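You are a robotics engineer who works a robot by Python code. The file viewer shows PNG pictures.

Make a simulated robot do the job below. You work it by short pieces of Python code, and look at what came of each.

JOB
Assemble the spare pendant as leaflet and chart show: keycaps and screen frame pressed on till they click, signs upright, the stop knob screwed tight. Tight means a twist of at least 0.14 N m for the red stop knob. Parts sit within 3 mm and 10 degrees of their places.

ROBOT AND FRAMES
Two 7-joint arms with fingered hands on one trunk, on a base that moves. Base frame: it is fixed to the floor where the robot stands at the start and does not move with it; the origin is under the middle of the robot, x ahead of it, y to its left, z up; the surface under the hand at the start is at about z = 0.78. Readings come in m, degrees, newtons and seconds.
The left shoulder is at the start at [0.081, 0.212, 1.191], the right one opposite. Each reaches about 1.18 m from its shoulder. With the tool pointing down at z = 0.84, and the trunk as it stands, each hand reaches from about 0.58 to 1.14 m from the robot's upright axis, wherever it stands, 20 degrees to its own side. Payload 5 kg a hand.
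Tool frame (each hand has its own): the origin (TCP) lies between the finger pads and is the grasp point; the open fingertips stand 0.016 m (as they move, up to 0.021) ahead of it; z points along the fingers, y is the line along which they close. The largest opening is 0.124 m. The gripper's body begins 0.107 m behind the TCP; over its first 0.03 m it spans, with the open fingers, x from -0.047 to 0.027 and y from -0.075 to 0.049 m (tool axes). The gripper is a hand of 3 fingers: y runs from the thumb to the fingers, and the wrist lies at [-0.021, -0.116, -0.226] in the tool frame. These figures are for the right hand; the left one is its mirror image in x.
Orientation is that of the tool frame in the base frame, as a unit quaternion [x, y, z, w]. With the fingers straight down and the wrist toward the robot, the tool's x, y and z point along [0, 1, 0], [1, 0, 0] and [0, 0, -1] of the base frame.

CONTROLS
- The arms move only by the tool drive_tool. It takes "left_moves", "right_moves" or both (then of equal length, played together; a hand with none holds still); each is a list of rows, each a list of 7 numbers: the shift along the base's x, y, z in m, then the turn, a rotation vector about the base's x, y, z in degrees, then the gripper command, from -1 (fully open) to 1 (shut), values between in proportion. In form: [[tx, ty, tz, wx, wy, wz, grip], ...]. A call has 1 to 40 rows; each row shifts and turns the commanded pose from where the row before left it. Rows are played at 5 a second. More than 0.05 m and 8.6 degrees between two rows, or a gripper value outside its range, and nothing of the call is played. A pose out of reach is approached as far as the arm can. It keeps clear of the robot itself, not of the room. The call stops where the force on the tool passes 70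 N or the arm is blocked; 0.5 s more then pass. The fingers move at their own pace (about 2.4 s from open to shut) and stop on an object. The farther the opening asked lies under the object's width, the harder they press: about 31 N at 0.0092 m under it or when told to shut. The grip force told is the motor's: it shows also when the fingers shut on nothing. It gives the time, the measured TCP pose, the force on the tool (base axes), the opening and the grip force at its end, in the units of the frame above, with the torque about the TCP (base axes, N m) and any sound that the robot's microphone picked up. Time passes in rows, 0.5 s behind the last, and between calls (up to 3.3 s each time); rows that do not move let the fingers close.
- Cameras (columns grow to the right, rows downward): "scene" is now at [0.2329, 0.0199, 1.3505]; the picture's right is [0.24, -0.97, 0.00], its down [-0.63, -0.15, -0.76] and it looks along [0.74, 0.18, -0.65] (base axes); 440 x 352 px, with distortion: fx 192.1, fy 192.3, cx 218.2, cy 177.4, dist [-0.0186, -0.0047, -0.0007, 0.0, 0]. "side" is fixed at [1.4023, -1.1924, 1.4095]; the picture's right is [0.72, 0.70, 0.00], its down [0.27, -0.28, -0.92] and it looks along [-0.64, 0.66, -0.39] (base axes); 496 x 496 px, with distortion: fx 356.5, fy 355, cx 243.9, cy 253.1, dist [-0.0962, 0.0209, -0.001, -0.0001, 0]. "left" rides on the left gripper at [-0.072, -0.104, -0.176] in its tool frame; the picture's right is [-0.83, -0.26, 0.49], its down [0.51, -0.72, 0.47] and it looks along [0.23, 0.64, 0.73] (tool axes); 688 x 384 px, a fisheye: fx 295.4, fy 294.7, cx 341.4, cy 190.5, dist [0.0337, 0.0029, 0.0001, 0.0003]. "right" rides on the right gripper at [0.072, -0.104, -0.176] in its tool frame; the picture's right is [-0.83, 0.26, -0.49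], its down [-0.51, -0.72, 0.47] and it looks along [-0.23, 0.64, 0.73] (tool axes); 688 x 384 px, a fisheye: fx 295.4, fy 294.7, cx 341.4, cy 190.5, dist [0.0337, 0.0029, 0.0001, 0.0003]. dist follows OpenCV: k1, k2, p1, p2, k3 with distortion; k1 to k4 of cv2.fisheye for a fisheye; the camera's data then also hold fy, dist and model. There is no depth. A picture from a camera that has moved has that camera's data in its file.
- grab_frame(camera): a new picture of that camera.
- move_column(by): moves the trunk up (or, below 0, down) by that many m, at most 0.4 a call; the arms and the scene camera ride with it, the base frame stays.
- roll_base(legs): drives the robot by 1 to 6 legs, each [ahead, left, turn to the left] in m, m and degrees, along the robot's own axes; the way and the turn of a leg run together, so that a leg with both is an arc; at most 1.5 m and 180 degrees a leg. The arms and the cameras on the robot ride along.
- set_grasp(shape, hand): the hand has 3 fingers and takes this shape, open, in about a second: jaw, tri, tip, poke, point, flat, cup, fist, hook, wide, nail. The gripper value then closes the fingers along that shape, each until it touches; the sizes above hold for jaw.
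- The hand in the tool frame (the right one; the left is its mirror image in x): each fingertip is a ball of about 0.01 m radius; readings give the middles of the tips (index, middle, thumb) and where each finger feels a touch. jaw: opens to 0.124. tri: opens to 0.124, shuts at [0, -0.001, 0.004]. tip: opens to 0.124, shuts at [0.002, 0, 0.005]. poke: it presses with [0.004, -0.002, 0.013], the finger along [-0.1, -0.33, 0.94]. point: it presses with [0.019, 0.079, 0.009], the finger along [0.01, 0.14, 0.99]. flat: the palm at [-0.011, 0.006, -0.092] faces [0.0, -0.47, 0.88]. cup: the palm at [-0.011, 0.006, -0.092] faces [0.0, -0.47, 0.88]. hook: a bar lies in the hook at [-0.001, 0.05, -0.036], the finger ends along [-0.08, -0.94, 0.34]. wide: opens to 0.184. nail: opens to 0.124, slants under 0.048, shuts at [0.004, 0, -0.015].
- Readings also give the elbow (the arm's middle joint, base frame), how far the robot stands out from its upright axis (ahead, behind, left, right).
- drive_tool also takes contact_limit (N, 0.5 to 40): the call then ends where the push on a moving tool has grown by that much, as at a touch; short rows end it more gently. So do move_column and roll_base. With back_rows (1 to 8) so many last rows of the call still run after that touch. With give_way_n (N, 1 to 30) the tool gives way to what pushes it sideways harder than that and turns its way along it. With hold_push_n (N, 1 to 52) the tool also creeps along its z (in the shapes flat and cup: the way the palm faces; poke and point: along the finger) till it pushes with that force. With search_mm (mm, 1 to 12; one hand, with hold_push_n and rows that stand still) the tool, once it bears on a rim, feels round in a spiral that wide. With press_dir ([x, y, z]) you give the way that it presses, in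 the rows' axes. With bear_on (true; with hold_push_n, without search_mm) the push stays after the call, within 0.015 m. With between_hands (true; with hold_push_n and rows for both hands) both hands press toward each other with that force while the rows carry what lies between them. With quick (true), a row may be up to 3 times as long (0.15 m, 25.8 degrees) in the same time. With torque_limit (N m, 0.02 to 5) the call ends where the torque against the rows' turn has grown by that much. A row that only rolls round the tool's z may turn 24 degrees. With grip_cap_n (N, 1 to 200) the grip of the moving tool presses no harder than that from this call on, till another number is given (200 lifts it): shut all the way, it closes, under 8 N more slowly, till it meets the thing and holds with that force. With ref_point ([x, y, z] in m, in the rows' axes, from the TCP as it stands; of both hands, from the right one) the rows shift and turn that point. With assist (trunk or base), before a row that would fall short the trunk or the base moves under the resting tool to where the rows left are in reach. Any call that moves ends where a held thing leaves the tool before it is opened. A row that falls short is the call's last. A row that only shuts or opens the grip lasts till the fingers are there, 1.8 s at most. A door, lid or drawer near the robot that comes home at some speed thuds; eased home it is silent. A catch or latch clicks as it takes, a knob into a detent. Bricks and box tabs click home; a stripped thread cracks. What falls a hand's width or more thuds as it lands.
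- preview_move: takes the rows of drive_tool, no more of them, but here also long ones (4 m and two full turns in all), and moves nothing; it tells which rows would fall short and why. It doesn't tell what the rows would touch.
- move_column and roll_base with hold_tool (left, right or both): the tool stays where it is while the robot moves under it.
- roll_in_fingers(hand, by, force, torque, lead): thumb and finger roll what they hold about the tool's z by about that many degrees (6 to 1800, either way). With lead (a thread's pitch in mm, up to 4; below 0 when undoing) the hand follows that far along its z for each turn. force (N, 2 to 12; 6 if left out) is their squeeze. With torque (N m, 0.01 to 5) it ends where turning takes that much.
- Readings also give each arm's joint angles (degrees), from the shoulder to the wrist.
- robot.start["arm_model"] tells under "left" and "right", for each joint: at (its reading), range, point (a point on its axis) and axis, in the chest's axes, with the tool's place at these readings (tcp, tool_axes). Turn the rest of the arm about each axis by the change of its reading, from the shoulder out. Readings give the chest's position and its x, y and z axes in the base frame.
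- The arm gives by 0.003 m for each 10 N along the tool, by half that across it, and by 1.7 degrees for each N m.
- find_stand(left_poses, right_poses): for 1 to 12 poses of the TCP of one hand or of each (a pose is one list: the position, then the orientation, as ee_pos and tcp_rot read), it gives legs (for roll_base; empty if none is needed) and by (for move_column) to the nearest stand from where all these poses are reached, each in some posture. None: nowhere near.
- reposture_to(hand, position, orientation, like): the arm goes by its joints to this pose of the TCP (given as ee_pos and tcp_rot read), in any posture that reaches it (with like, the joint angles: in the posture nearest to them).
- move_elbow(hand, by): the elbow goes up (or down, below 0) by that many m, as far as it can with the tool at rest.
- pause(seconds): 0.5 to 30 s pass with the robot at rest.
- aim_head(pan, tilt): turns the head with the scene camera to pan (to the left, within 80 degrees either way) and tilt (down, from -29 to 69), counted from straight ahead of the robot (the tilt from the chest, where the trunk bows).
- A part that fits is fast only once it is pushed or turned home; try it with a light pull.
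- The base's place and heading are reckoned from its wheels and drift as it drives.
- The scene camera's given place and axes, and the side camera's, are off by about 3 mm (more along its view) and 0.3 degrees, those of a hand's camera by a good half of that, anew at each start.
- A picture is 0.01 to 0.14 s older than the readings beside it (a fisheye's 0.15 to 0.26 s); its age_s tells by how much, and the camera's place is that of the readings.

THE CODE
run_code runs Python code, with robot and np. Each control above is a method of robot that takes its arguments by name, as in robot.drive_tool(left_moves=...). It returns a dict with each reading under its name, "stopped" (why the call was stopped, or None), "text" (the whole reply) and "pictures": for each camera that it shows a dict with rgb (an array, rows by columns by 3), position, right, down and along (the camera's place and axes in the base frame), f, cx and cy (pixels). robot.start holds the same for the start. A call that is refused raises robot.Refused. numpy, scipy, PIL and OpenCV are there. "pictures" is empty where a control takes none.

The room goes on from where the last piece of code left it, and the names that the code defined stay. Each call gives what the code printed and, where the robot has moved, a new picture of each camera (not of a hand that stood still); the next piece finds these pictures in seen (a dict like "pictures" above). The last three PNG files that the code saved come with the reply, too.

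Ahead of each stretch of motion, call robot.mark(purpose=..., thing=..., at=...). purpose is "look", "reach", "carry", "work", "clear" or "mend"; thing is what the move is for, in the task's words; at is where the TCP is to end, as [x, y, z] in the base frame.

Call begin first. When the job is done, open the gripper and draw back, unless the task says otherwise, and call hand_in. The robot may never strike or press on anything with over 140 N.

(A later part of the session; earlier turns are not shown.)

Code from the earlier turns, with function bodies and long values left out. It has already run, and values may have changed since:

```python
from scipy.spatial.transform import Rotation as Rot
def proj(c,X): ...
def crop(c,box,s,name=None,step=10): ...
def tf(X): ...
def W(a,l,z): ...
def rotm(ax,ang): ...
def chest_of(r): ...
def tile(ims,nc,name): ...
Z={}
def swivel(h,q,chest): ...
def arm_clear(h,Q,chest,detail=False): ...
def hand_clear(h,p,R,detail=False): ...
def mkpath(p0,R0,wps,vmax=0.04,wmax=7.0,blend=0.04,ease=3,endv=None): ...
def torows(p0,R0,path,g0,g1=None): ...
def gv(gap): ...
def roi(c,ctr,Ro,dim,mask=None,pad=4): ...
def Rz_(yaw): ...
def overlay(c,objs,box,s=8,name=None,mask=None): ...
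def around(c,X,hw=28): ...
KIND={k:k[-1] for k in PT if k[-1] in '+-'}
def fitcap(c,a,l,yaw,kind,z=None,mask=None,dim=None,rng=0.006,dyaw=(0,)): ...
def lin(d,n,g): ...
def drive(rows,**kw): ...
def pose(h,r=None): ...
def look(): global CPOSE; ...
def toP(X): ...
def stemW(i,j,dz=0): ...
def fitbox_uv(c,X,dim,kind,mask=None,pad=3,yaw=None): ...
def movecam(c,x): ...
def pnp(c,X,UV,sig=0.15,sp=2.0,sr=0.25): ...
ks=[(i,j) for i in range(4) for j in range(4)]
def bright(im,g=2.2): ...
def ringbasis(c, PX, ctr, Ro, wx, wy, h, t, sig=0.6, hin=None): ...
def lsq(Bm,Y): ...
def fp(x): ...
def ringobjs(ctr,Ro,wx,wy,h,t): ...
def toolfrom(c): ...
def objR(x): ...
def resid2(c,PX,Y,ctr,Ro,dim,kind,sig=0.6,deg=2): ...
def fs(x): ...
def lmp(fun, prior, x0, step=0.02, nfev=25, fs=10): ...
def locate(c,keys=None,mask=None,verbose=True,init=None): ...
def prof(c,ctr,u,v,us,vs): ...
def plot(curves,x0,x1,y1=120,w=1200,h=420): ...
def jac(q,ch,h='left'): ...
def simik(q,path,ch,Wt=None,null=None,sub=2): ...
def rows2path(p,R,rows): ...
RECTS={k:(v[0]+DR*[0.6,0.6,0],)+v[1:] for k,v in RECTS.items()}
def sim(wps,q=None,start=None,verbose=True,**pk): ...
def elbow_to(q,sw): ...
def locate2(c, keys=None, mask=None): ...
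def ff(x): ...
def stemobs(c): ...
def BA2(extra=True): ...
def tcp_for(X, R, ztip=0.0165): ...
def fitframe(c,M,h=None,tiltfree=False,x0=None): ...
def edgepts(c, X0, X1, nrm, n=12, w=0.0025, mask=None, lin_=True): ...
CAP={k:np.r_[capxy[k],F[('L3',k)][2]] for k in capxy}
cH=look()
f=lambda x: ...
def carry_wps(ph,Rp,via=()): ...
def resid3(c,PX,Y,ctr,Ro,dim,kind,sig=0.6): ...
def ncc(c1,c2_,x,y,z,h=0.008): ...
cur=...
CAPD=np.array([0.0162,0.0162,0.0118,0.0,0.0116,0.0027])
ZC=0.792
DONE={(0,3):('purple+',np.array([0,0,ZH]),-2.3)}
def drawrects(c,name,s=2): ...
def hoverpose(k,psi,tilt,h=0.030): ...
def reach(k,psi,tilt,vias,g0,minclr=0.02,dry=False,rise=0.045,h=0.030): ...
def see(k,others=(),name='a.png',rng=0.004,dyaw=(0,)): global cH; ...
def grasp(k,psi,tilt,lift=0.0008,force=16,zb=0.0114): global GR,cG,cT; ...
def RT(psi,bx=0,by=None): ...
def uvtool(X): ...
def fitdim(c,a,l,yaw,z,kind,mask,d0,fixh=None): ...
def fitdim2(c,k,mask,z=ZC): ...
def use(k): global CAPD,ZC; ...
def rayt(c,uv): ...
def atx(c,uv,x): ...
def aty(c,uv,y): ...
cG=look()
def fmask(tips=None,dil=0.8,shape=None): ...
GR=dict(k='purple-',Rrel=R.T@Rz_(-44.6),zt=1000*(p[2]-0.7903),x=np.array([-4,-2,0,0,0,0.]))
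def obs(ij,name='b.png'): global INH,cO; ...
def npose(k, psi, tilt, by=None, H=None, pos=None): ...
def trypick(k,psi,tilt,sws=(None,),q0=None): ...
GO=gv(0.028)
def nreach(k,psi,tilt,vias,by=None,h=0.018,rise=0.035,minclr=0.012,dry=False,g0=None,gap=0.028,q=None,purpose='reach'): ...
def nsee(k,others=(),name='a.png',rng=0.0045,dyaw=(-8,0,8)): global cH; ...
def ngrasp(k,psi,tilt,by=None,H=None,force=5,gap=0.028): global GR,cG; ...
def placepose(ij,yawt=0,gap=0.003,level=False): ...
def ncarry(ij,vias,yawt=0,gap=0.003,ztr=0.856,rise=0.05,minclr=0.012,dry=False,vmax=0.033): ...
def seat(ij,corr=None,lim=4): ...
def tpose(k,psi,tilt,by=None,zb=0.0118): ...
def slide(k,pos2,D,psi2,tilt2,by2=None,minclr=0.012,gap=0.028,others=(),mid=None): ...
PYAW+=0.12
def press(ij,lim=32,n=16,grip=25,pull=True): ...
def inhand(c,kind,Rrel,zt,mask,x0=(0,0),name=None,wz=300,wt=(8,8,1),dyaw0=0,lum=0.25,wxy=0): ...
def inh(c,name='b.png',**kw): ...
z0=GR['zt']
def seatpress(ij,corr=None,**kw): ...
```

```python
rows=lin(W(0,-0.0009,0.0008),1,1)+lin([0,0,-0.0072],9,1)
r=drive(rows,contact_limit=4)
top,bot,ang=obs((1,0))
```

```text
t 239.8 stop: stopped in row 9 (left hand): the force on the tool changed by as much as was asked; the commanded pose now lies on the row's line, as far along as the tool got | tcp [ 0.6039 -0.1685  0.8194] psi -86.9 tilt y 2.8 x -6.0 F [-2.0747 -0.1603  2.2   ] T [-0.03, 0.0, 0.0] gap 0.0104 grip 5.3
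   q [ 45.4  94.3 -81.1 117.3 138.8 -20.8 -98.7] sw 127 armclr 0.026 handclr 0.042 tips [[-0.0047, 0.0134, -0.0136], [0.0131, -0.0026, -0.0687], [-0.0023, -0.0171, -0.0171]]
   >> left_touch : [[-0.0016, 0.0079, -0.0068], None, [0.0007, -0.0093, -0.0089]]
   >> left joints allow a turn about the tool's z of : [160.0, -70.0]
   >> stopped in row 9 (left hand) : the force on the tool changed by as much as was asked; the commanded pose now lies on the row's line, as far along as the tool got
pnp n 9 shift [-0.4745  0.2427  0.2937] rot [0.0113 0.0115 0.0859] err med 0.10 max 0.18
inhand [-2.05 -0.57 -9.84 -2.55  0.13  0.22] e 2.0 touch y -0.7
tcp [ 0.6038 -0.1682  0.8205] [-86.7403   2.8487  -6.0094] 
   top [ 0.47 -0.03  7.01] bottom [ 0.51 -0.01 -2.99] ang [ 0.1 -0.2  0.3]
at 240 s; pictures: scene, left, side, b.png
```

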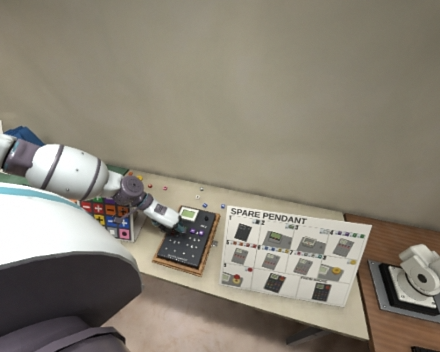

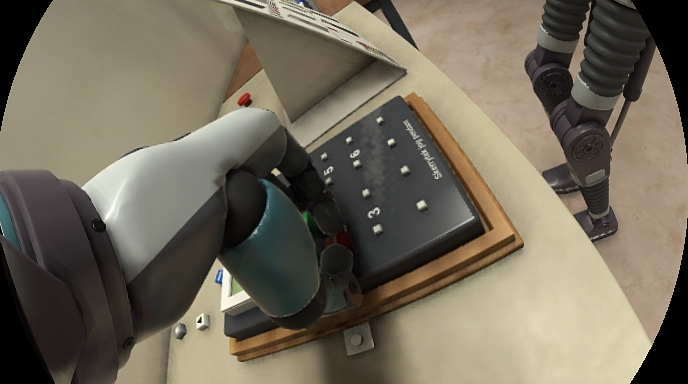

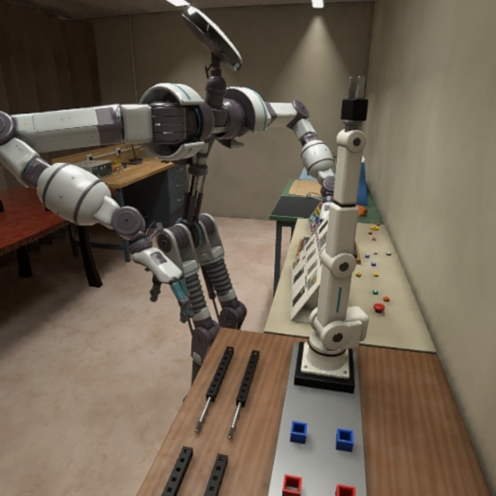

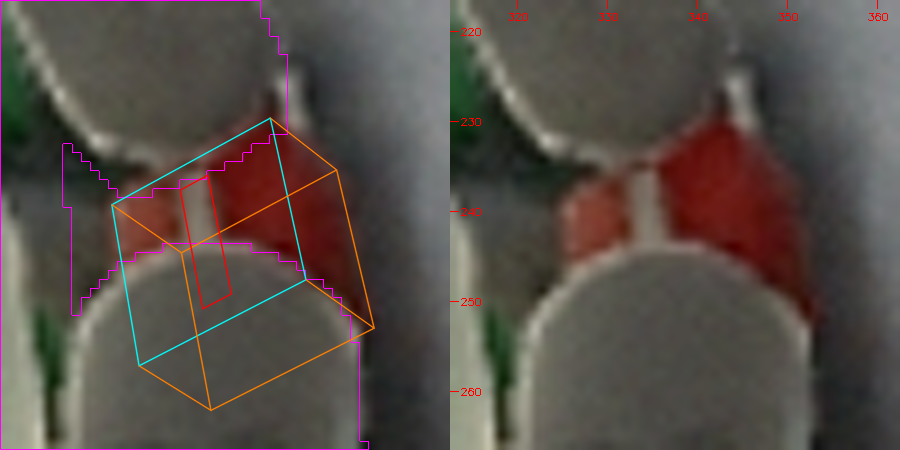

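```python
def inh(c,name='b.png',**kw):
    k=GR['k'];first='X' not in GR
    kw.setdefault('lum',1 if (k in('gray','white') or first) else 0.3)
    tips=np.array(cur['left_fingertips']);t=cur.get('left_touch')
    ty=None if not t or t[0] is None or t[2] is None else round(500*(t[0][1]+t[2][1]),1)
    ys=500*(tips[0,1]+tips[2,1])+1.0;x0=np.array(GR['x'][:2])
    if not first:
        kw.setdefault('wxy',(10,35));kw.setdefault('wt',(12,12,6))
        x0[1]=(ys*2+(ys if ty is None else ty+0.7))/3
    x,e,X,Ro=inhand(c,KIND[k],GR['Rrel'],GR['zt'],fmask(),x0=x0,dyaw0=GR['x'][3],name=name,**kw)
    print('inhand',np.round(x,2),'e %.1f'%e,'touch y',ty,'site y %.1f'%ys);return x,e,X,Ro
def inhand(c,kind,Rrel,zt,mask,x0=(0,0),name=None,wz=300,wt=(8,8,1),dyaw0=0,lum=0.25,wxy=(0,0)):
    p,R=toolfrom(c)
    f=c['rgb'].astype(float);Y_=f.mean(2,keepdims=True);cc=dict(c);cc['rgb']=(f-Y_)*(1.5 if lum<1 else 1)+lum*Y_
    def geo(x): return p+R@np.array(x[:3])/1000,R@Rot.from_rotvec(np.radians([x[5],x[4],0])).as_matrix()@Rrel@rotm([0,0,1],np.radians(x[3]))
    x=np.array([x0[0],x0[1],zt,dyaw0,0,0.])
    for it in range(2):
        PX,Y=roi(cc,*geo(x),CAPD,mask,pad=3);w=(100,100,wt[2]) if it==0 else wt
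        x,e=lmp(lambda x:resid3(cc,PX,Y,*geo(x),CAPD,kind,0.7),lambda x:[(x[2]-zt)*wz,x[4]*w[0],x[5]*w[1],(x[3]-dyaw0)*w[2],(x[0]-x0[0])*wxy[0],(x[1]-x0[1])*wxy[1]],x,nfev=15)
    X,Ro=geo(x)
    if name:
        cb=dict(c);cb['rgb']=bright(c['rgb'],1.5 if np.median(c['rgb'][225:260,350:360])>80 else 2.3);u=np.round(proj(c,X)).astype(int);bx=(u[0]-22,u[1]-26,u[0]+28,u[1]+24);tile([overlay(cb,[(X,Ro,CAPD,kind)],bx,9,None,mask),crop(cb,bx,9)],2,name)
    return x,e,X,Ro
press((1,0))
```

```text
t 243.4 stop: stopped in row 15 (left hand): the force on the tool changed by as much as was asked; the commanded pose now lies on the row's line, as far along as the tool got | tcp [ 0.6004 -0.1684  0.8139] psi -86.8 tilt y 2.9 x -5.9 F [-5.6972  1.1842  5.2   ] T [0.12, -0.04, 0.0] gap 0.0105 grip 24.8
   q [ 44.8  93.8 -81.4 117.  139.1 -20.2 -99.5] sw 127 armclr 0.026 handclr 0.042 tips [[-0.006, 0.0141, -0.0147], [0.0127, -0.0037, -0.0714], [0.0001, -0.0182, -0.0173]]
   >> left_touch : [[-0.002, 0.0065, -0.0097], None, [0.0043, -0.0085, -0.0096]]
   >> left joints allow a turn about the tool's z of : [160.0, -70.0]
   >> heard : snap
   >> stopped in row 15 (left hand) : the force on the tool changed by as much as was asked; the commanded pose now lies on the row's line, as far along as the tool got
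pnp n 9 shift [0.5953 1.1303 0.6068] rot [-0.0709  0.2783 -0.0709] err med 0.15 max 0.18
inhand [-2.    0.44 -9.85 -5.38 -0.15 -1.08] e 3.4 touch y -1.0 site y -1.1
tcp [ 0.6002 -0.1682  0.8137] [-86.8447   2.7167  -5.8905] 
   top [-2.96 -1.01  0.32] bottom [-2.97 -1.2  -9.68] ang [-1.1  0.  -2.7]
t 244.4 stop: None | tcp [ 0.6021 -0.1694  0.814 ] psi -86.8 tilt y 2.9 x -5.9 F [-5.6046 -1.1994 -0.2   ] T [0.1, -0.03, -0.01] gap 0.0095 grip 10.7
   q [ 44.8  93.9 -81.2 117.1 138.9 -20.4 -99.2] sw 127 armclr 0.027 handclr 0.042 tips [[-0.0052, 0.0137, -0.0138], [0.0127, -0.0037, -0.0714], [-0.0014, -0.018, -0.0169]]
   >> left_mean force : [-4.96, -3.36, -0.13]
   >> left_touch : [[-0.0047, 0.0066, -0.0122], None, [0.0012, -0.0098, -0.0106]]
   >> right_mean force : [0.03, -0.22, 0.29]
   >> left joints allow a turn about the tool's z of : [160.0, -70.0]
pnp n 9 shift [-0.1999  1.4533  0.4687] rot [0.068  0.1146 0.0384] err med 0.08 max 0.11
inhand [-3.79 -0.46 -9.85 -4.44 -0.77 -0.53] e 3.2 touch y -1.6 site y -1.1
tcp [ 0.6015 -0.1684  0.8152] [-86.8589   2.8273  -5.8488] 
   top [-3.58 -0.44  1.65] bottom [-3.69 -0.52 -8.35] ang [-0.5  0.6 -1.8]
DONE red-
at 244 s; pictures: scene, left, side, b.png
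```

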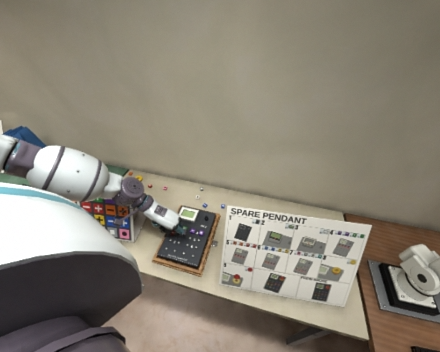

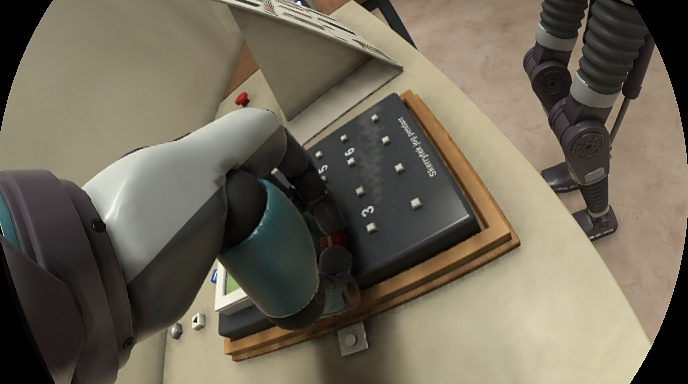

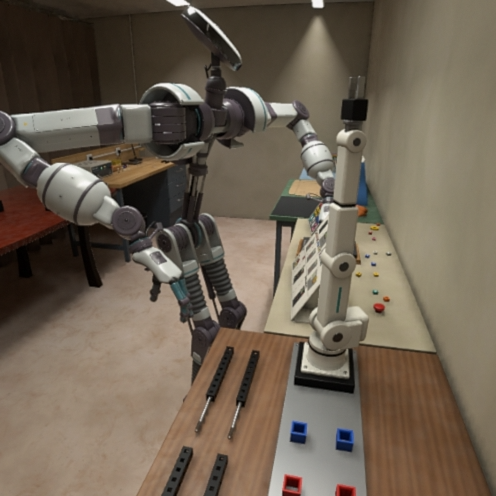

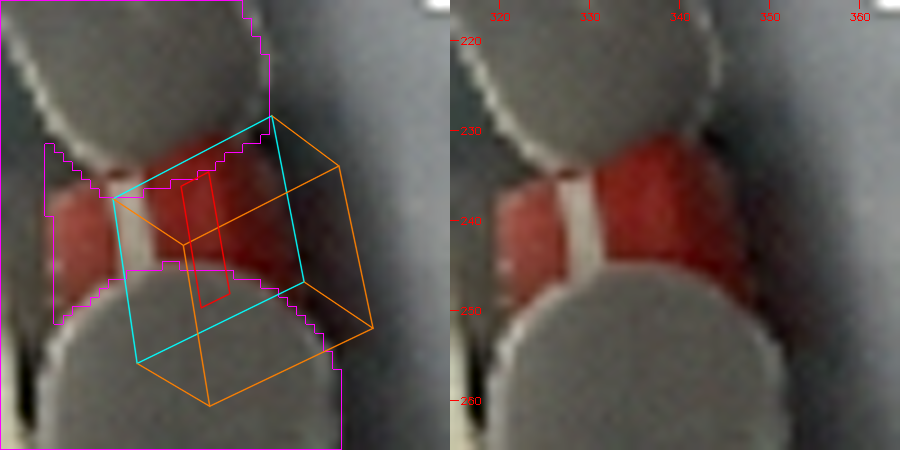

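```python
r=drive(lin(W(-0.001,0,0.002),1,1)+lin([0,0,0],2,1))
cO=locate2(look(),[q for q in ks if q not in DONE],fmask());p,R=toolfrom(cO);print(tf(p))
X=stemW(1,0,0.0064);cb=dict(cO);cb['rgb']=bright(cO['rgb'],2.3)
overlay(cb,[(X,Rz_(PYAW),CAPD,'-')],around(cO,X,26),12,'b.png')
```

```text
t 245.1 stop: None | tcp [ 0.602  -0.1687  0.8152] psi -86.8 tilt y 2.6 x -5.8 F [-3.9065 -1.2803 -3.8   ] T [0.06, -0.03, 0.04] gap 0.0088 grip 10.1
   q [ 44.9  94.1 -81.2 117.2 139.  -20.4 -99.3] sw 127 armclr 0.027 handclr 0.042 tips [[-0.0052, 0.0137, -0.0138], [0.0127, -0.0037, -0.0714], [-0.0014, -0.018, -0.0169]]
   >> left_mean force : [-3.79, -3.6, -2.93]
   >> left_touch : [[-0.0041, 0.006, -0.0112], None, [-0.0008, -0.01, -0.0107]]
   >> right_mean force : [0.34, 0.17, -0.03]
   >> left joints allow a turn about the tool's z of : [160.0, -70.0]
pnp n 9 shift [ 0.0464 -0.3233  1.3477] rot [ 0.0878  0.17   -0.0427] err med 0.09 max 0.22
[ 0.6014 -0.1681  0.8166]
at 245 s; pictures: scene, side, b.png
```

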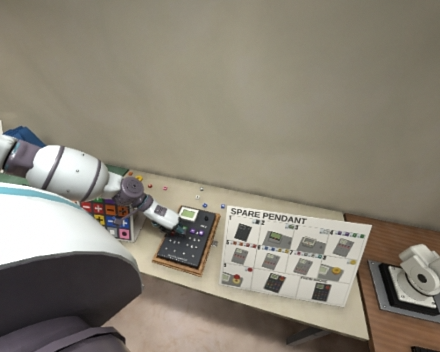

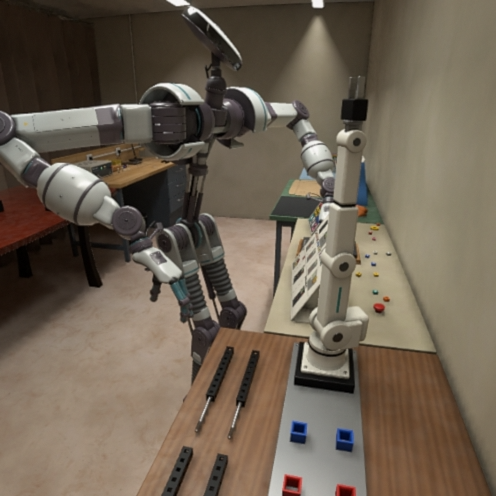

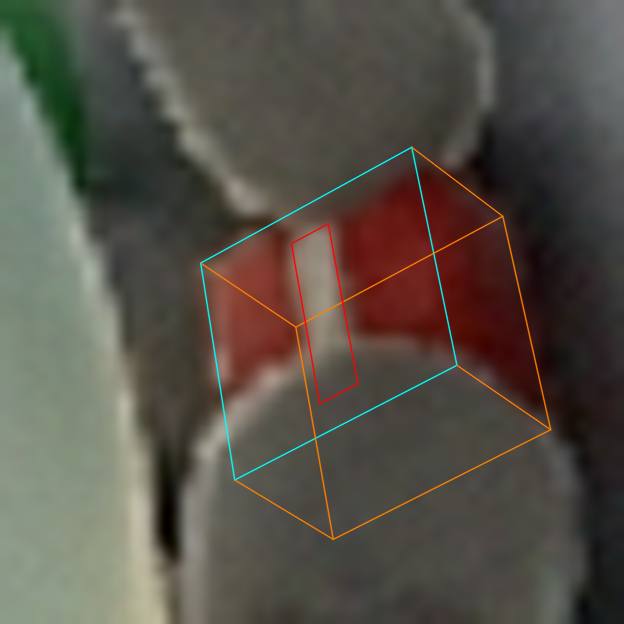

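```python
print({k:(np.round(v[0],3),np.round(v[1],2),np.round(v[2],2),round(v[3],3),round(v[4],3)) for k,v in RECTS.items()})
print(CAP['orange-'],CAP['red+'],CAP['pink'])
def simv(wps,q=None,start=None,**pk):
    ch=chest_of(cur);q=np.array(cur['left_joint angles']) if q is None else q
    p0,R0=pose('left') if start is None else start
    path=mkpath(p0,R0,wps,**pk);Q=simik(q,path,ch)
    for i,(qq,(p,R)) in enumerate(zip(Q,path)):
        da=arm_clear('left',qq,ch,True);dh=hand_clear('left',p,R,True)
        print(i,np.round(tf(p),3),np.round(qq),'sw%.0f'%swivel('left',qq,ch),'arm %.0f %s'%(1000*min(da.values()),min(da,key=da.get)),'hand %.0f %s'%(1000*min(dh.values()),min(dh,key=dh.get)))
    return Q[-1],path[-1]
use('orange-');p0,R0=pose('left');pg,Rg=npose('orange-',-83,15)
simv([(p0+[0,0,0.04],R0),(W(0.76,-0.15,0.87),RT(-85,8)),(W(0.86,-0.06,0.865),RT(-85,14)),(pg+[0,0,0.05],Rg),(pg,Rg)])
```

```text
{'leaf': (array([ 0.635, -0.376,  1.045]), array([ 0.1, -1. ,  0. ]), array([-0.48, -0.05, -0.87]), np.float64(0.423), np.float64(0.303)), 'leafb': (array([ 0.64 , -0.457,  1.   ]), array([ 0.11, -0.99,  0.  ]), array([ 0.17,  0.02, -0.99]), np.float64(0.262), np.float64(0.223)), 'chart': (array([0.668, 0.002, 0.987]), array([-0.13,  0.99,  0.  ]), array([-0.5 , -0.06, -0.87]), np.float64(0.246), np.float64(0.239)), 'chartb': (array([0.655, 0.043, 0.96 ]), array([-0.15,  0.99,  0.  ]), array([ 0.2 ,  0.03, -0.98]), np.float64(0.162), np.float64(0.184))}
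[ 0.8925  0.235  97.    ] [  0.8375   0.081  -10.    ] [0.852 0.    0.   ]
0 [ 0.602 -0.168  0.829] [ 45.  95. -80. 118. 138. -21. -98.] sw127 arm 32 chart hand 47 chart
1 [ 0.606 -0.167  0.851] [ 46.  97. -79. 120. 137. -22. -95.] sw126 arm 41 chart hand 53 chart
2 [ 0.639 -0.164  0.859] [ 46.  96. -76. 117. 133. -24. -90.] sw122 arm 33 chart hand 44 chart
3 [ 0.678 -0.159  0.863] [ 47.  94. -73. 114. 129. -27. -85.] sw119 arm 33 chart hand 42 chart
4 [ 0.717 -0.155  0.866] [ 48.  92. -70. 110. 125. -30. -82.] sw115 arm 48 chart hand 54 chart
5 [ 0.753 -0.146  0.869] [ 49.  90. -69. 106. 124. -32. -81.] sw113 arm 67 chart hand 38 chart
6 [ 0.785 -0.127  0.869] [ 50.  88. -68. 101. 125. -34. -84.] sw111 arm 85 chart hand 23 chart
7 [ 0.814 -0.101  0.867] [ 50.  87. -67.  96. 129. -36. -90.] sw111 arm 101 chart hand 21 chart
8 [ 0.842 -0.075  0.866] [ 51.  86. -67.  91. 132. -39. -95.] sw110 arm 90 wall hand 38 chart
9 [ 0.86  -0.043  0.863] [  50.   85.  -66.   86.  135.  -41. -101.] sw111 arm 74 wall hand 54 chart
10 [ 0.867 -0.006  0.859] [  49.   85.  -66.   81.  140.  -44. -107.] sw112 arm 66 wall hand 51 wall
11 [0.871 0.033 0.854] [  49.   85.  -66.   76.  143.  -47. -112.] sw113 arm 60 wall hand 47 wall
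12 [0.876 0.071 0.85 ] [  48.   84.  -66.   70.  146.  -51. -116.] sw114 arm 55 wall hand 42 wall
13 [0.881 0.11  0.845] [  48.   83.  -65.   63.  148.  -55. -120.] sw115 arm 50 wall hand 37 wall
14 [0.886 0.148 0.841] [  48.   81.  -65.   55.  149.  -60. -124.] sw115 arm 45 wall hand 32 wall
15 [0.891 0.186 0.836] [  49.   78.  -64.   45.  149.  -66. -127.] sw113 arm 40 wall hand 27 wall
16 [0.895 0.222 0.829] [  52.   73.  -64.   32.  147.  -73. -131.] sw110 arm 35 wall hand 23 wall
17 [0.896 0.233 0.81 ] [  55.   67.  -64.   20.  145.  -78. -135.] sw108 arm 32 wall hand 21 wall
18 [0.896 0.233 0.79 ] [  60.   58.  -65.    3.  142.  -85. -141.] sw-76 arm 32 wall hand 21 wall
19 [0.896 0.233 0.781] [  60.   58.  -63.    2.  140.  -85. -141.] sw-78 arm 31 chart hand 21 wall
at 245 s; pictures: none, as the robot has not moved
```

```python
ch=chest_of(cur);rngj=Z['left']['rng']
def summ(q,p,R):
    da=arm_clear('left',q,ch,True);dh=hand_clear('left',p,R,True);jm=np.minimum(q-rngj[:,0],rngj[:,1]-q)
    return 'q4 %.0f q6 %.0f jm%d sw%.0f arm %.0f %s hand %.0f %s'%(q[3],q[5],jm.min(),swivel('left',q,ch),1000*min(da.values()),min(da,key=da.get),1000*min(dh.values()),min(dh,key=dh.get))
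VO=[(p0+[0,0,0.04],R0),(W(0.76,-0.17,0.87),RT(-85,8)),(W(0.86,-0.08,0.865),RT(-85,14))]
for ps,tl,by in((-83,18,-1.5),(-83,22,-1.5),(-83,20,0),(-83,18,1),(-76,18,0),(-76,20,-1.5),(-70,20,0),(-83,25,-1.5)):
    pg,Rg=npose('orange-',ps,tl,by)
    q,s_,cl=sim(VO+[(pg+[0,0,0.05],Rg),(pg,Rg)],verbose=False);print(ps,tl,by,'min %.0f'%(1000*cl),summ(q,pg,Rg))
```

```text
-83 18 -1.5 min 24 q4 14 q6 -77 jm12 sw108 arm 24 chart hand 24 wall
-83 22 -1.5 min 23 q4 26 q6 -70 jm9 sw113 arm 23 chart hand 27 wall
-83 20 0 min 25 q4 27 q6 -69 jm13 sw112 arm 27 chart hand 25 wall
-83 18 1 min 23 q4 25 q6 -70 jm16 sw111 arm 30 chart hand 23 wall
-76 18 0 min 18 q4 33 q6 -63 jm10 sw115 arm 32 chart hand 18 wall
-76 20 -1.5 min 20 q4 33 q6 -63 jm7 sw116 arm 28 chart hand 20 wall
-70 20 0 min 16 q4 41 q6 -53 jm4 sw120 arm 32 chart hand 16 wall
-83 25 -1.5 min 23 q4 31 q6 -66 jm5 sw116 arm 23 chart hand 29 wall
at 245 s; pictures: none, as the robot has not moved
```

```python
pg,Rg=npose('orange-',-81,18,0)
qO,sO,cl=sim(VO+[(pg+[0,0,0.05],Rg),(pg,Rg)])
for pos in((0.80,-0.07),(0.825,-0.07),(0.80,-0.10),(0.825,-0.10),(0.85,-0.08),(0.80,-0.04),(0.83,0.02)):
    for ps1,ps2 in((-15,-105),(-25,-115),(-128,-38),(-135,-45),(-120,-30)):
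        p1,R1=npose('orange-',ps1,18,0,pos=pos);p2,R2=npose('orange-',ps2,4,-1.5,pos=pos)
        q1,s1,c1=sim([(pg+[0,0,0.025],Rg),(W(0.87,0.03,0.81),RT(-81,18,0)),(p1+[0,0,0.02],R1),(p1,R1)],qO,sO,verbose=False)
        q2,s2,c2=sim([(p2,R2)],q1,s1,verbose=False)
        print(pos,ps1,'min %.0f'%(1000*c1),summ(q1,p1,R1),'|',ps2,'min %.0f'%(1000*c2),summ(q2,p2,R2))
```

```text
rows 21 arm 0.029(chart,row 20) hand 0.022(wall,row 19) jointmargin 12(j5) maxdq 10 min|q6| 21 sw_end 111 qend [  49.   68.  -63.   26.  149.  -70. -136.]
(0.8, -0.07) -15 min -16 q4 109 q6 -44 jm34 sw114 arm 27 chart hand 55 chart | -105 min -12 q4 78 q6 -58 jm31 sw111 arm 40 chart hand 62 chartb
(0.8, -0.07) -25 min -18 q4 108 q6 -35 jm35 sw117 arm 14 chart hand 42 chart | -115 min -16 q4 75 q6 -65 jm34 sw109 arm 33 wall hand 50 wall
(0.8, -0.07) -128 min 22 q4 78 q6 -63 jm33 sw109 arm 34 chart hand 72 wall | -38 min -18 q4 100 q6 -10 jm44 sw121 arm -18 chart hand 34 chart
(0.8, -0.07) -135 min 22 q4 76 q6 -69 jm30 sw107 arm 37 chart hand 62 wall | -45 min -0 q4 97 q6 -10 jm46 sw121 arm 3 chart hand 28 chart
(0.8, -0.07) -120 min 22 q4 81 q6 -56 jm30 sw111 arm 31 chart hand 60 chartb | -30 min -29 q4 102 q6 -14 jm42 sw120 arm -28 chart hand 29 chart
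(0.825, -0.07) -15 min -4 q4 106 q6 -44 jm38 sw112 arm 21 chart hand 35 wall | -105 min 5 q4 73 q6 -61 jm32 sw108 arm 26 wall hand 38 wall
(0.825, -0.07) -25 min -5 q4 105 q6 -35 jm39 sw114 arm 13 chart hand 40 wall | -115 min 2 q4 70 q6 -68 jm35 sw107 arm 8 wall hand 25 wall
(0.825, -0.07) -128 min 22 q4 74 q6 -66 jm34 sw106 arm 31 wall hand 47 wall | -38 min 9 q4 96 q6 -11 jm47 sw119 arm 9 chart hand 47 wall
(0.825, -0.07) -135 min 17 q4 71 q6 -71 jm30 sw104 arm 17 wall hand 37 wall | -45 min 20 q4 94 q6 -12 jm49 sw118 arm 25 chart hand 39 chart
(0.825, -0.07) -120 min 22 q4 76 q6 -59 jm31 sw108 arm 36 chart hand 59 wall | -30 min -4 q4 99 q6 -14 jm45 sw118 arm -4 chart hand 41 wall
(0.8, -0.1) -15 min -10 q4 110 q6 -48 jm33 sw111 arm 38 chart hand 60 wall | -105 min 10 q4 80 q6 -56 jm33 sw109 arm 39 chart hand 63 wall
(0.8, -0.1) -25 min -9 q4 110 q6 -39 jm34 sw113 arm 31 chart hand 65 wall | -115 min 9 q4 77 q6 -63 jm35 sw108 arm 34 wall hand 50 wall
(0.8, -0.1) -128 min 22 q4 81 q6 -61 jm34 sw107 arm 32 chart hand 72 wall | -38 min -4 q4 102 q6 -13 jm42 sw118 arm -4 chart hand 43 chart
(0.8, -0.1) -135 min 22 q4 78 q6 -67 jm33 sw105 arm 35 chart hand 62 wall | -45 min 6 q4 100 q6 -11 jm44 sw119 arm 6 chart hand 47 chart
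(0.8, -0.1) -120 min 22 q4 83 q6 -55 jm32 sw109 arm 29 chart hand 56 chartb | -30 min -9 q4 104 q6 -18 jm40 sw118 arm -3 chart hand 42 chart
(0.825, -0.1) -15 min 2 q4 107 q6 -47 jm36 sw109 arm 30 chart hand 35 wall | -105 min 19 q4 76 q6 -59 jm34 sw107 arm 27 wall hand 38 wall
(0.825, -0.1) -25 min 4 q4 106 q6 -38 jm37 sw111 arm 24 chart hand 40 wall | -115 min 9 q4 73 q6 -66 jm36 sw106 arm 9 wall hand 25 wall
(0.825, -0.1) -128 min 22 q4 76 q6 -64 jm35 sw105 arm 32 wall hand 47 wall | -38 min 16 q4 98 q6 -13 jm45 sw117 arm 16 chart hand 47 wall
(0.825, -0.1) -135 min 19 q4 74 q6 -70 jm33 sw103 arm 19 wall hand 37 wall | -45 min 22 q4 96 q6 -13 jm47 sw117 arm 23 chart hand 53 wall
(0.825, -0.1) -120 min 22 q4 79 q6 -57 jm33 sw106 arm 34 chart hand 59 wall | -30 min 10 q4 100 q6 -18 jm43 sw116 arm 10 chart hand 41 wall
(0.85, -0.08) -15 min 10 q4 103 q6 -44 jm40 sw109 arm 24 chart hand 10 wall | -105 min 1 q4 69 q6 -63 jm34 sw105 arm 1 wall hand 13 wall
(0.85, -0.08) -25 min 14 q4 102 q6 -35 jm41 sw111 arm 17 chart hand 15 wall | -115 min -17 q4 66 q6 -70 jm36 sw104 arm -17 wall hand 0 wall
(0.85, -0.08) -128 min 6 q4 70 q6 -68 jm35 sw103 arm 6 wall hand 22 wall | -38 min 9 q4 93 q6 -13 jm50 sw117 arm 30 chart hand 22 wall
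(0.85, -0.08) -135 min -7 q4 67 q6 -74 jm30 sw101 arm -7 wall hand 12 wall | -45 min -5 q4 91 q6 -14 jm52 sw116 arm 34 chart hand 28 wall
(0.85, -0.08) -120 min 22 q4 73 q6 -62 jm33 sw105 arm 23 wall hand 34 wall | -30 min 16 q4 96 q6 -16 jm48 sw116 arm 24 chart hand 16 wall
(0.8, -0.04) -15 min -21 q4 108 q6 -41 jm36 sw118 arm 9 chart hand 31 chart | -105 min -33 q4 75 q6 -60 jm30 sw112 arm 41 chart hand 63 wall
(0.8, -0.04) -25 min -23 q4 106 q6 -32 jm37 sw120 arm -12 chart hand 21 chart | -115 min -38 q4 72 q6 -67 jm33 sw110 arm 32 wall hand 50 wall
(0.8, -0.04) -128 min 22 q4 75 q6 -65 jm31 sw110 arm 36 chart hand 72 wall | -38 min -13 q4 97 q6 -8 jm46 sw123 arm -11 chart hand 15 chart
(0.8, -0.04) -135 min 22 q4 73 q6 -70 jm27 sw108 arm 39 chart hand 62 wall | -45 min -9 q4 95 q6 -10 jm47 sw122 arm 12 chart hand 1 chart
(0.8, -0.04) -120 min 22 q4 78 q6 -58 jm28 sw112 arm 33 chart hand 65 chartb | -30 min -31 q4 100 q6 -11 jm44 sw123 arm -31 chart hand 26 chart
(0.83, 0.02) -15 min -24 q4 100 q6 -32 jm43 sw120 arm -24 chart hand 30 wall | -105 min -23 q4 63 q6 -68 jm28 sw111 arm 17 wall hand 33 wall
(0.83, 0.02) -25 min -22 q4 99 q6 -23 jm45 sw122 arm -22 chart hand 35 wall | -115 min -20 q4 59 q6 -75 jm32 sw109 arm -1 wall hand 20 wall
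(0.83, 0.02) -128 min 22 q4 63 q6 -73 jm25 sw109 arm 22 wall hand 42 wall | -38 min 6 q4 88 q6 -11 jm33 sw124 arm 28 chart hand 16 chartb
(0.83, 0.02) -135 min 9 q4 60 q6 -78 jm20 sw107 arm 9 wall hand 32 wall | -45 min 10 q4 86 q6 -17 jm22 sw123 arm 33 chart hand 12 chartb
(0.83, 0.02) -120 min 22 q4 66 q6 -67 jm27 sw111 arm 38 wall hand 54 wall | -30 min 2 q4 91 q6 -7 jm53 sw124 arm 18 chart hand 17 chart
at 245 s; pictures: none, as the robot has not moved
```

```python
nreach('orange-',-81,18,VO[1:],by=0,g0=gv(0.016),rise=0.04,gap=0.028,h=0.022)
```

```text
rows 20 arm 0.032(chart,row 0) hand 0.022(wall,row 18) jointmargin 12(j5) maxdq 9 min|q6| 21 sw_end 112 qend [  48.   72.  -63.   32.  150.  -68. -134.]
rows 2 arm 0.029(chart,row 1) hand 0.022(wall,row 0) jointmargin 14(j5) maxdq 3 min|q6| 69 sw_end 111 qend [  49.   68.  -63.   26.  149.  -70. -136.]
t 251.2 stop: None | tcp [0.8971 0.2338 0.8046] psi -81.0 tilt y 17.9 x 0.0 F [0.1536 0.2577 0.1   ] T [0.01, 0.02, 0.0] gap 0.0276 grip 0.1
   q [  44.8   71.2  -54.2   31.7  144.   -68.9 -132.3] sw 107 armclr 0.045 handclr 0.021 tips [[-0.004, 0.0239, -0.0147], [0.0123, -0.0044, -0.0563], [-0.0026, -0.025, -0.0171]]
   >> left joints allow a turn about the tool's z of : [20.0, -100.0]
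orange- [ 0.8935  0.2391 99.4028  8.7176] was [ 0.8925  0.235  97.    ] tool [-7.8 -6.8 11.1]
at 251 s; pictures: scene, left, side, a.png
```

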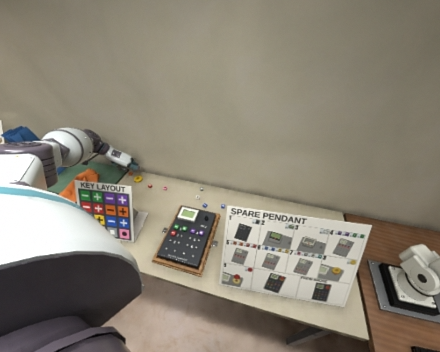

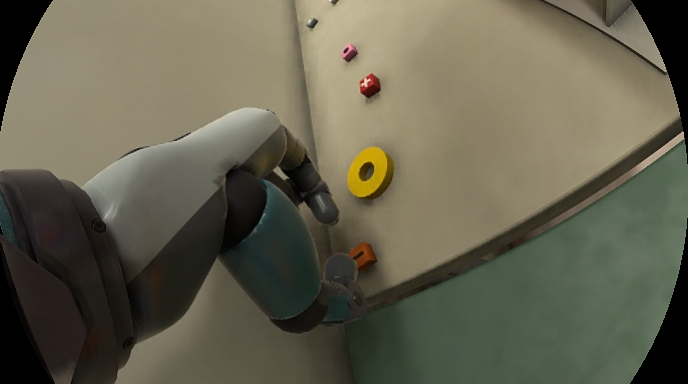

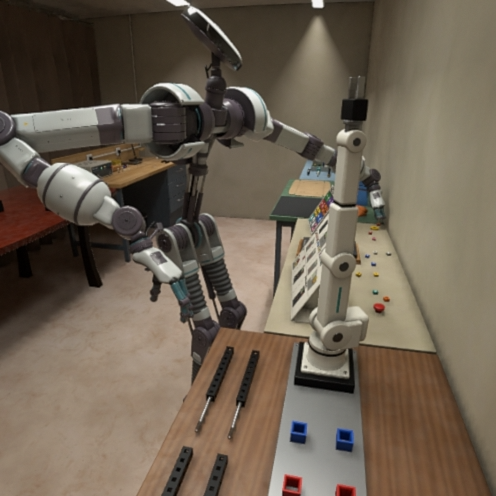

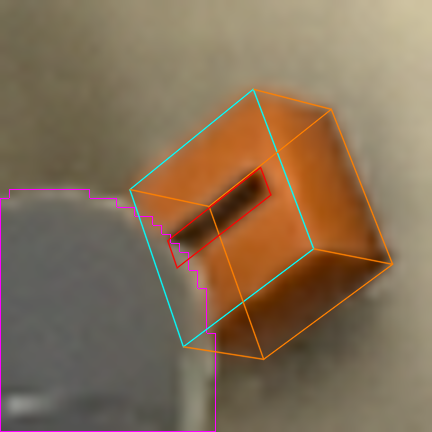

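```python
cRing=cH
ims=[]
for k in('red+','pink'):
    use(k);v=fitcap(cH,*CAP[k],KIND[k],mask=None,rng=0.012,dyaw=(0,) if k!='pink' else (-30,-15,0,15,30,45));print(k,np.array(v),CAP[k]);CAP[k]=np.array(v[:3])
    ims.append(overlay(cH,[(W(v[0],v[1],ZC),Rz_(v[2]),CAPD,KIND[k])],around(cH,W(v[0],v[1],ZC),16),12))
ims.append(crop(cH,(338,140,402,204),6))
tile(ims,3,'c.png')
use('orange-');pg,Rg=npose('orange-',-80.6,18,0,0.0046);q,s_,cl=sim([(pg,Rg)]);assert cl>0.012
r=ngrasp('orange-',-80.6,18,0,H=0.0046)
```

```text
red+ [  0.838    0.084  -11.52    16.0685] [  0.8375   0.081  -10.    ]
pink [ 0.847   0.0013 -0.5291 13.1715] [0.852 0.    0.   ]
rows 3 arm 0.023(chart,row 2) hand 0.020(wall,row 0) jointmargin 20(j5) maxdq 3 min|q6| 70 sw_end 104 qend [  47.   67.  -55.   23.  142.  -71. -135.]
t 254.3 stop: None | tcp [0.8966 0.2379 0.7814] psi -80.6 tilt y 17.9 x -0.1 F [-0.6013  0.3584  1.8   ] T [0.0, -0.01, -0.01] gap 0.0099 grip 4.9
   q [  46.5   67.   -53.7   24.2  142.3  -71.1 -134.9] sw 104 armclr 0.023 handclr 0.021 tips [[-0.006, 0.0134, -0.0138], [0.0132, -0.0049, -0.0654], [-0.0036, -0.019, -0.0169]]
   >> left_mean force : [-0.06, -0.02, 0.76]
   >> left_touch : [[-0.0049, 0.006, -0.0138], None, [-0.0039, -0.011, -0.0118]]
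   >> right_mean force : [0.09, 0.1, -0.12]
   >> left joints allow a turn about the tool's z of : [10.0, -100.0]
expected [  1.1  -3.5 -10.9]
inhand [  0.33  -1.68 -10.85  -0.71  -0.3   -1.56] e 4.9 touch y -2.5 site y -1.8
at 254 s; pictures: scene, left, side, c.png, b.png
```

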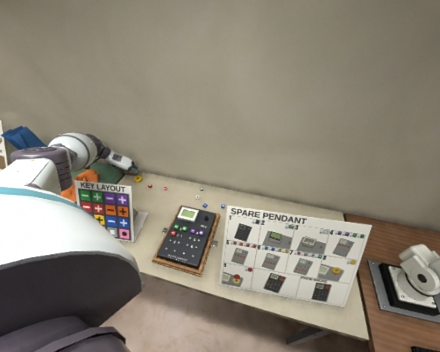

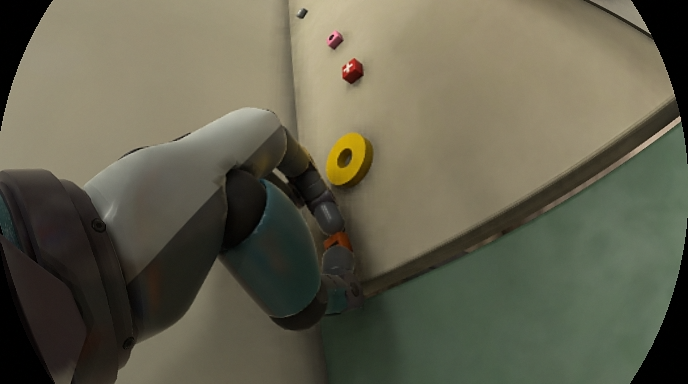

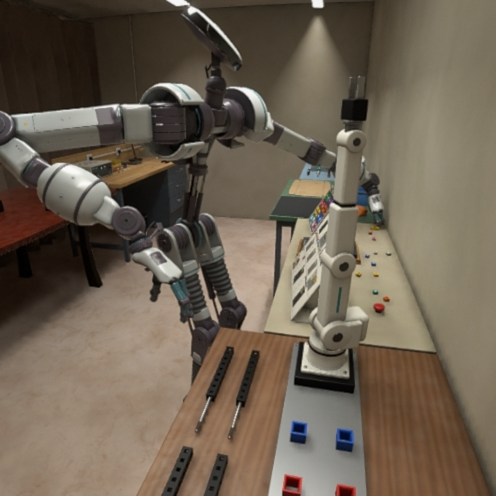

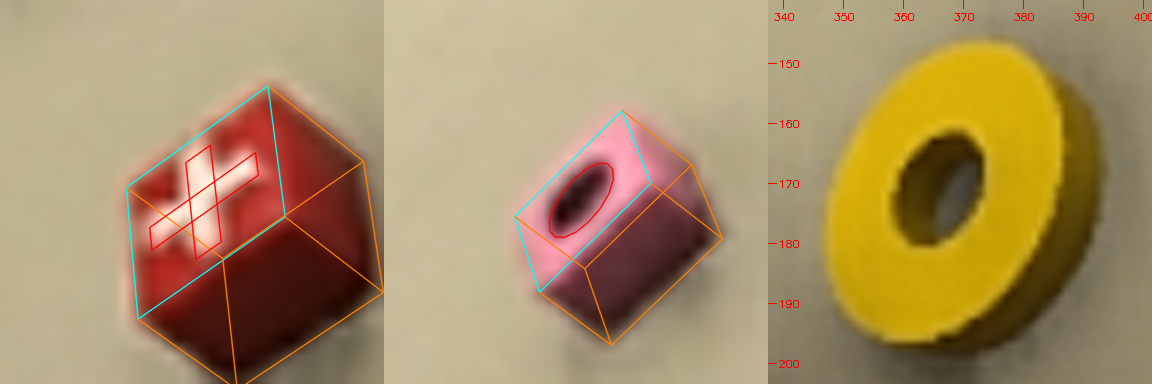

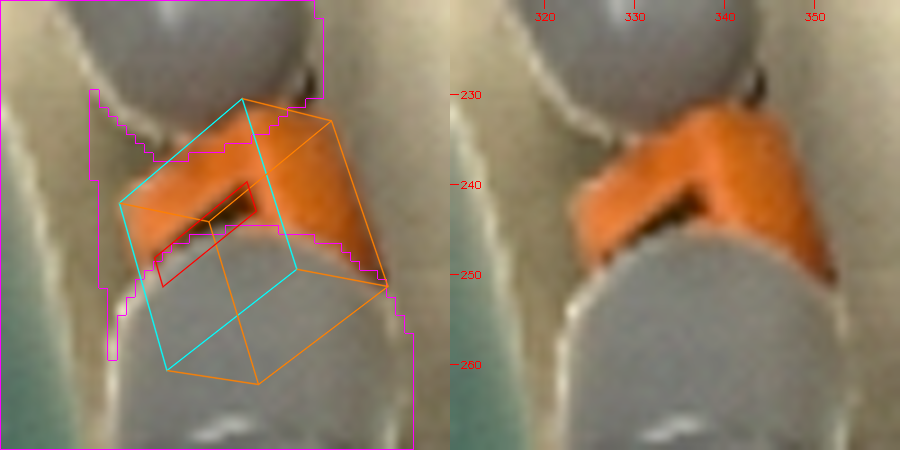

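```python
p,R=pose('left');pos2=(0.831,-0.105);D=-52
R1=rotm([0,0,1],np.radians(D))@R;p1=W(*pos2,0)-R1@GR['X'];p1[2]=p[2]+0.0007
yaw2=CAP['orange-'][2]+D;p2,R2=npose('orange-',yaw2-90,4,-1.5,pos=pos2);p2=p2+[0,0,0.003]
pa=p+[0,0,0.004]
w1=[(p+W(-0.002,-0.005,0.024),R),(W(0.875,0.03,0.808),RT(-84,18,0)),(p1+[0,0,0.02],R1),(p1,R1)]
q,s_,c1=sim(w1,start=(pa,R),vmax=0.033,blend=0.02);q,s_,c2=sim([(p2,R2)],q,s_,ease=1,wmax=8)
rowsA=[[0,0,0.004,0,0,0,1]]+torows(pa,R,mkpath(pa,R,w1,vmax=0.033,blend=0.02),1)+[[0,0,0,0,0,0,1]]
print(len(rowsA),[round(r_[2]*1000,1) for r_ in rowsA])
assert min(c1,c2)>0.012
robot.mark(purpose='carry',thing='orange minus keycap',at=p1.tolist())
r=drive(rowsA)
if r['stopped'] is None: x,e,X,Ro=inh(look());print(tf(X))
```

```text
rows 17 arm 0.018(wall,row 16) hand 0.023(wall,row 0) jointmargin 16(j5) maxdq 9 min|q6| 42 sw_end 99 qend [  46.   70.  -57.   74.  123.  -70. -135.]
rows 12 arm 0.022(chart,row 5) hand 0.036(chart,row 7) jointmargin 31(j5) maxdq 27 min|q6| 14 sw_end 114 qend [ 49.  83. -74.  97.  77. -14.  -6.]
19 [4.0, 10.5, 9.8, 0.7, 0.7, 0.7, 0.7, 0.7, 0.3, -0.9, -1.1, -1.1, -1.1, -1.1, -1.1, -1.5, -11.3, -8.1, 0]
t 258.3 stop: None | tcp [ 0.8342 -0.1071  0.78  ] psi -132.6 tilt y 18.2 x -0.3 F [-0.5319  0.0842  1.1   ] T [0.04, -0.03, 0.02] gap 0.01 grip 5.4
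   q [  43.3   69.6  -52.3   73.7  121.2  -71.6 -135. ] sw 97 armclr 0.017 handclr 0.032 tips [[-0.0064, 0.0129, -0.0131], [0.0126, -0.0039, -0.0691], [-0.0018, -0.0185, -0.0172]]
   >> left_touch : [[-0.0036, 0.0061, -0.0102], None, [-0.0028, -0.011, -0.0111]]
   >> left joints allow a turn about the tool's z of : [70.0, -130.0]
inhand [  0.28  -2.16 -10.85   0.33  -0.48  -0.02] e 3.0 touch y -2.4 site y -1.8
[ 0.8336 -0.1035  0.7911]
at 258 s; pictures: scene, left, side, b.png
```

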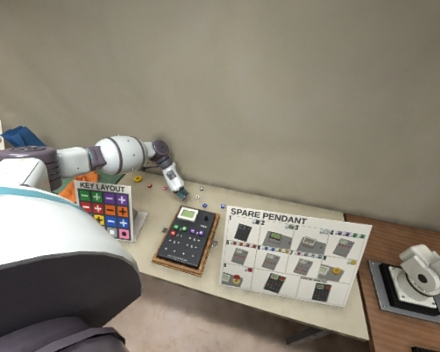

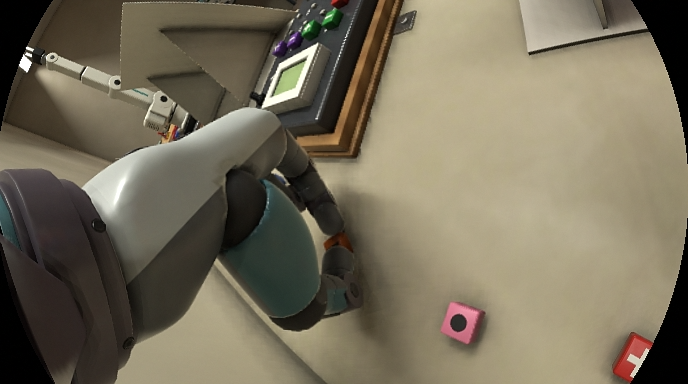

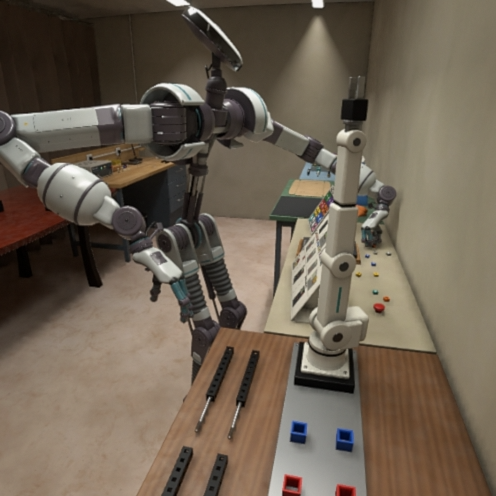

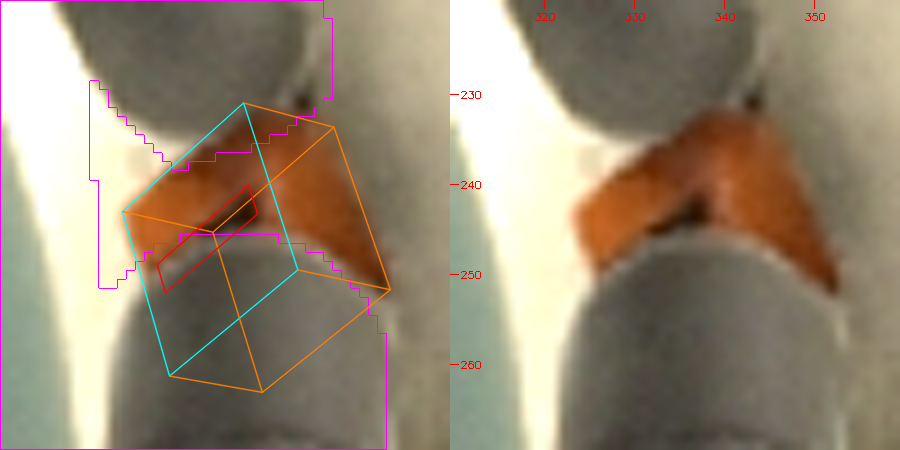

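```python
c_=look();use('pink');v=fitcap(c_,*CAP['pink'],'o',mask=None,rng=0.006);print('pink',np.array(v));CAP['pink']=np.array(v[:3]);use('orange-')
p,R=pose('left');CAP['orange-']=np.array([0.8336,-0.1035,47.3])
p2,R2=npose('orange-',-43,4,-1.5);p2=p2+[0,0,0.008]
pp=p+[0,0,0.005];w=[(p2,R2)]
q,s_,cl=sim(w,start=(pp,R),ease=1,wmax=7.5);assert cl>0.012
robot.mark(purpose='reach',thing='orange minus keycap',at=(p2-[0,0,0.008]).tolist())
rows=[[0,0,0,0,0,0,GO],[0,0,0.005,0,0,0,GO]]+torows(pp,R,mkpath(pp,R,w,ease=1,wmax=7.5),GO)+lin([0,0,0],1,GO)
r=drive(rows);nsee('orange-')
pg,Rg=npose('orange-',CAP['orange-'][2]-90,4,-1.5);sim([(pg,Rg)])
```

```text
pink [ 0.8463  0.0013  0.7512 14.1284]
rows 13 arm 0.023(chart,row 5) hand 0.035(chart,row 7) jointmargin 33(j5) maxdq 24 min|q6| 15 sw_end 113 qend [ 44.  83. -68.  97.  79. -16.  -9.]
t 262.8 stop: None | tcp [ 0.8362 -0.1022  0.7897] psi -42.9 tilt y 3.9 x -1.2 F [-0.1371 -0.0347  0.4   ] T [-0.02, 0.01, 0.02] gap 0.0294 grip 0.0
   q [ 41.8  82.9 -65.   97.1  79.4 -16.2  -9.3] sw 113 armclr 0.031 handclr 0.043 tips [[-0.0035, 0.0242, -0.0151], [0.0136, -0.0038, -0.0568], [-0.0028, -0.0242, -0.0169]]
   >> left joints allow a turn about the tool's z of : [0.0, 0.0]
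orange- [ 0.8326 -0.1041 45.9299 13.7578] was [ 0.8336 -0.1035 47.3   ] tool [-2.  -1.  -1.7]
rows 1 arm 0.023(chart,row 0) hand 0.045(wall,row 0) jointmargin 47(j4) maxdq 4 min|q6| 16 sw_end 113 qend [ 42.  82. -65.  96.  82. -16. -14.]
at 263 s; pictures: scene, left, side, a.png
```

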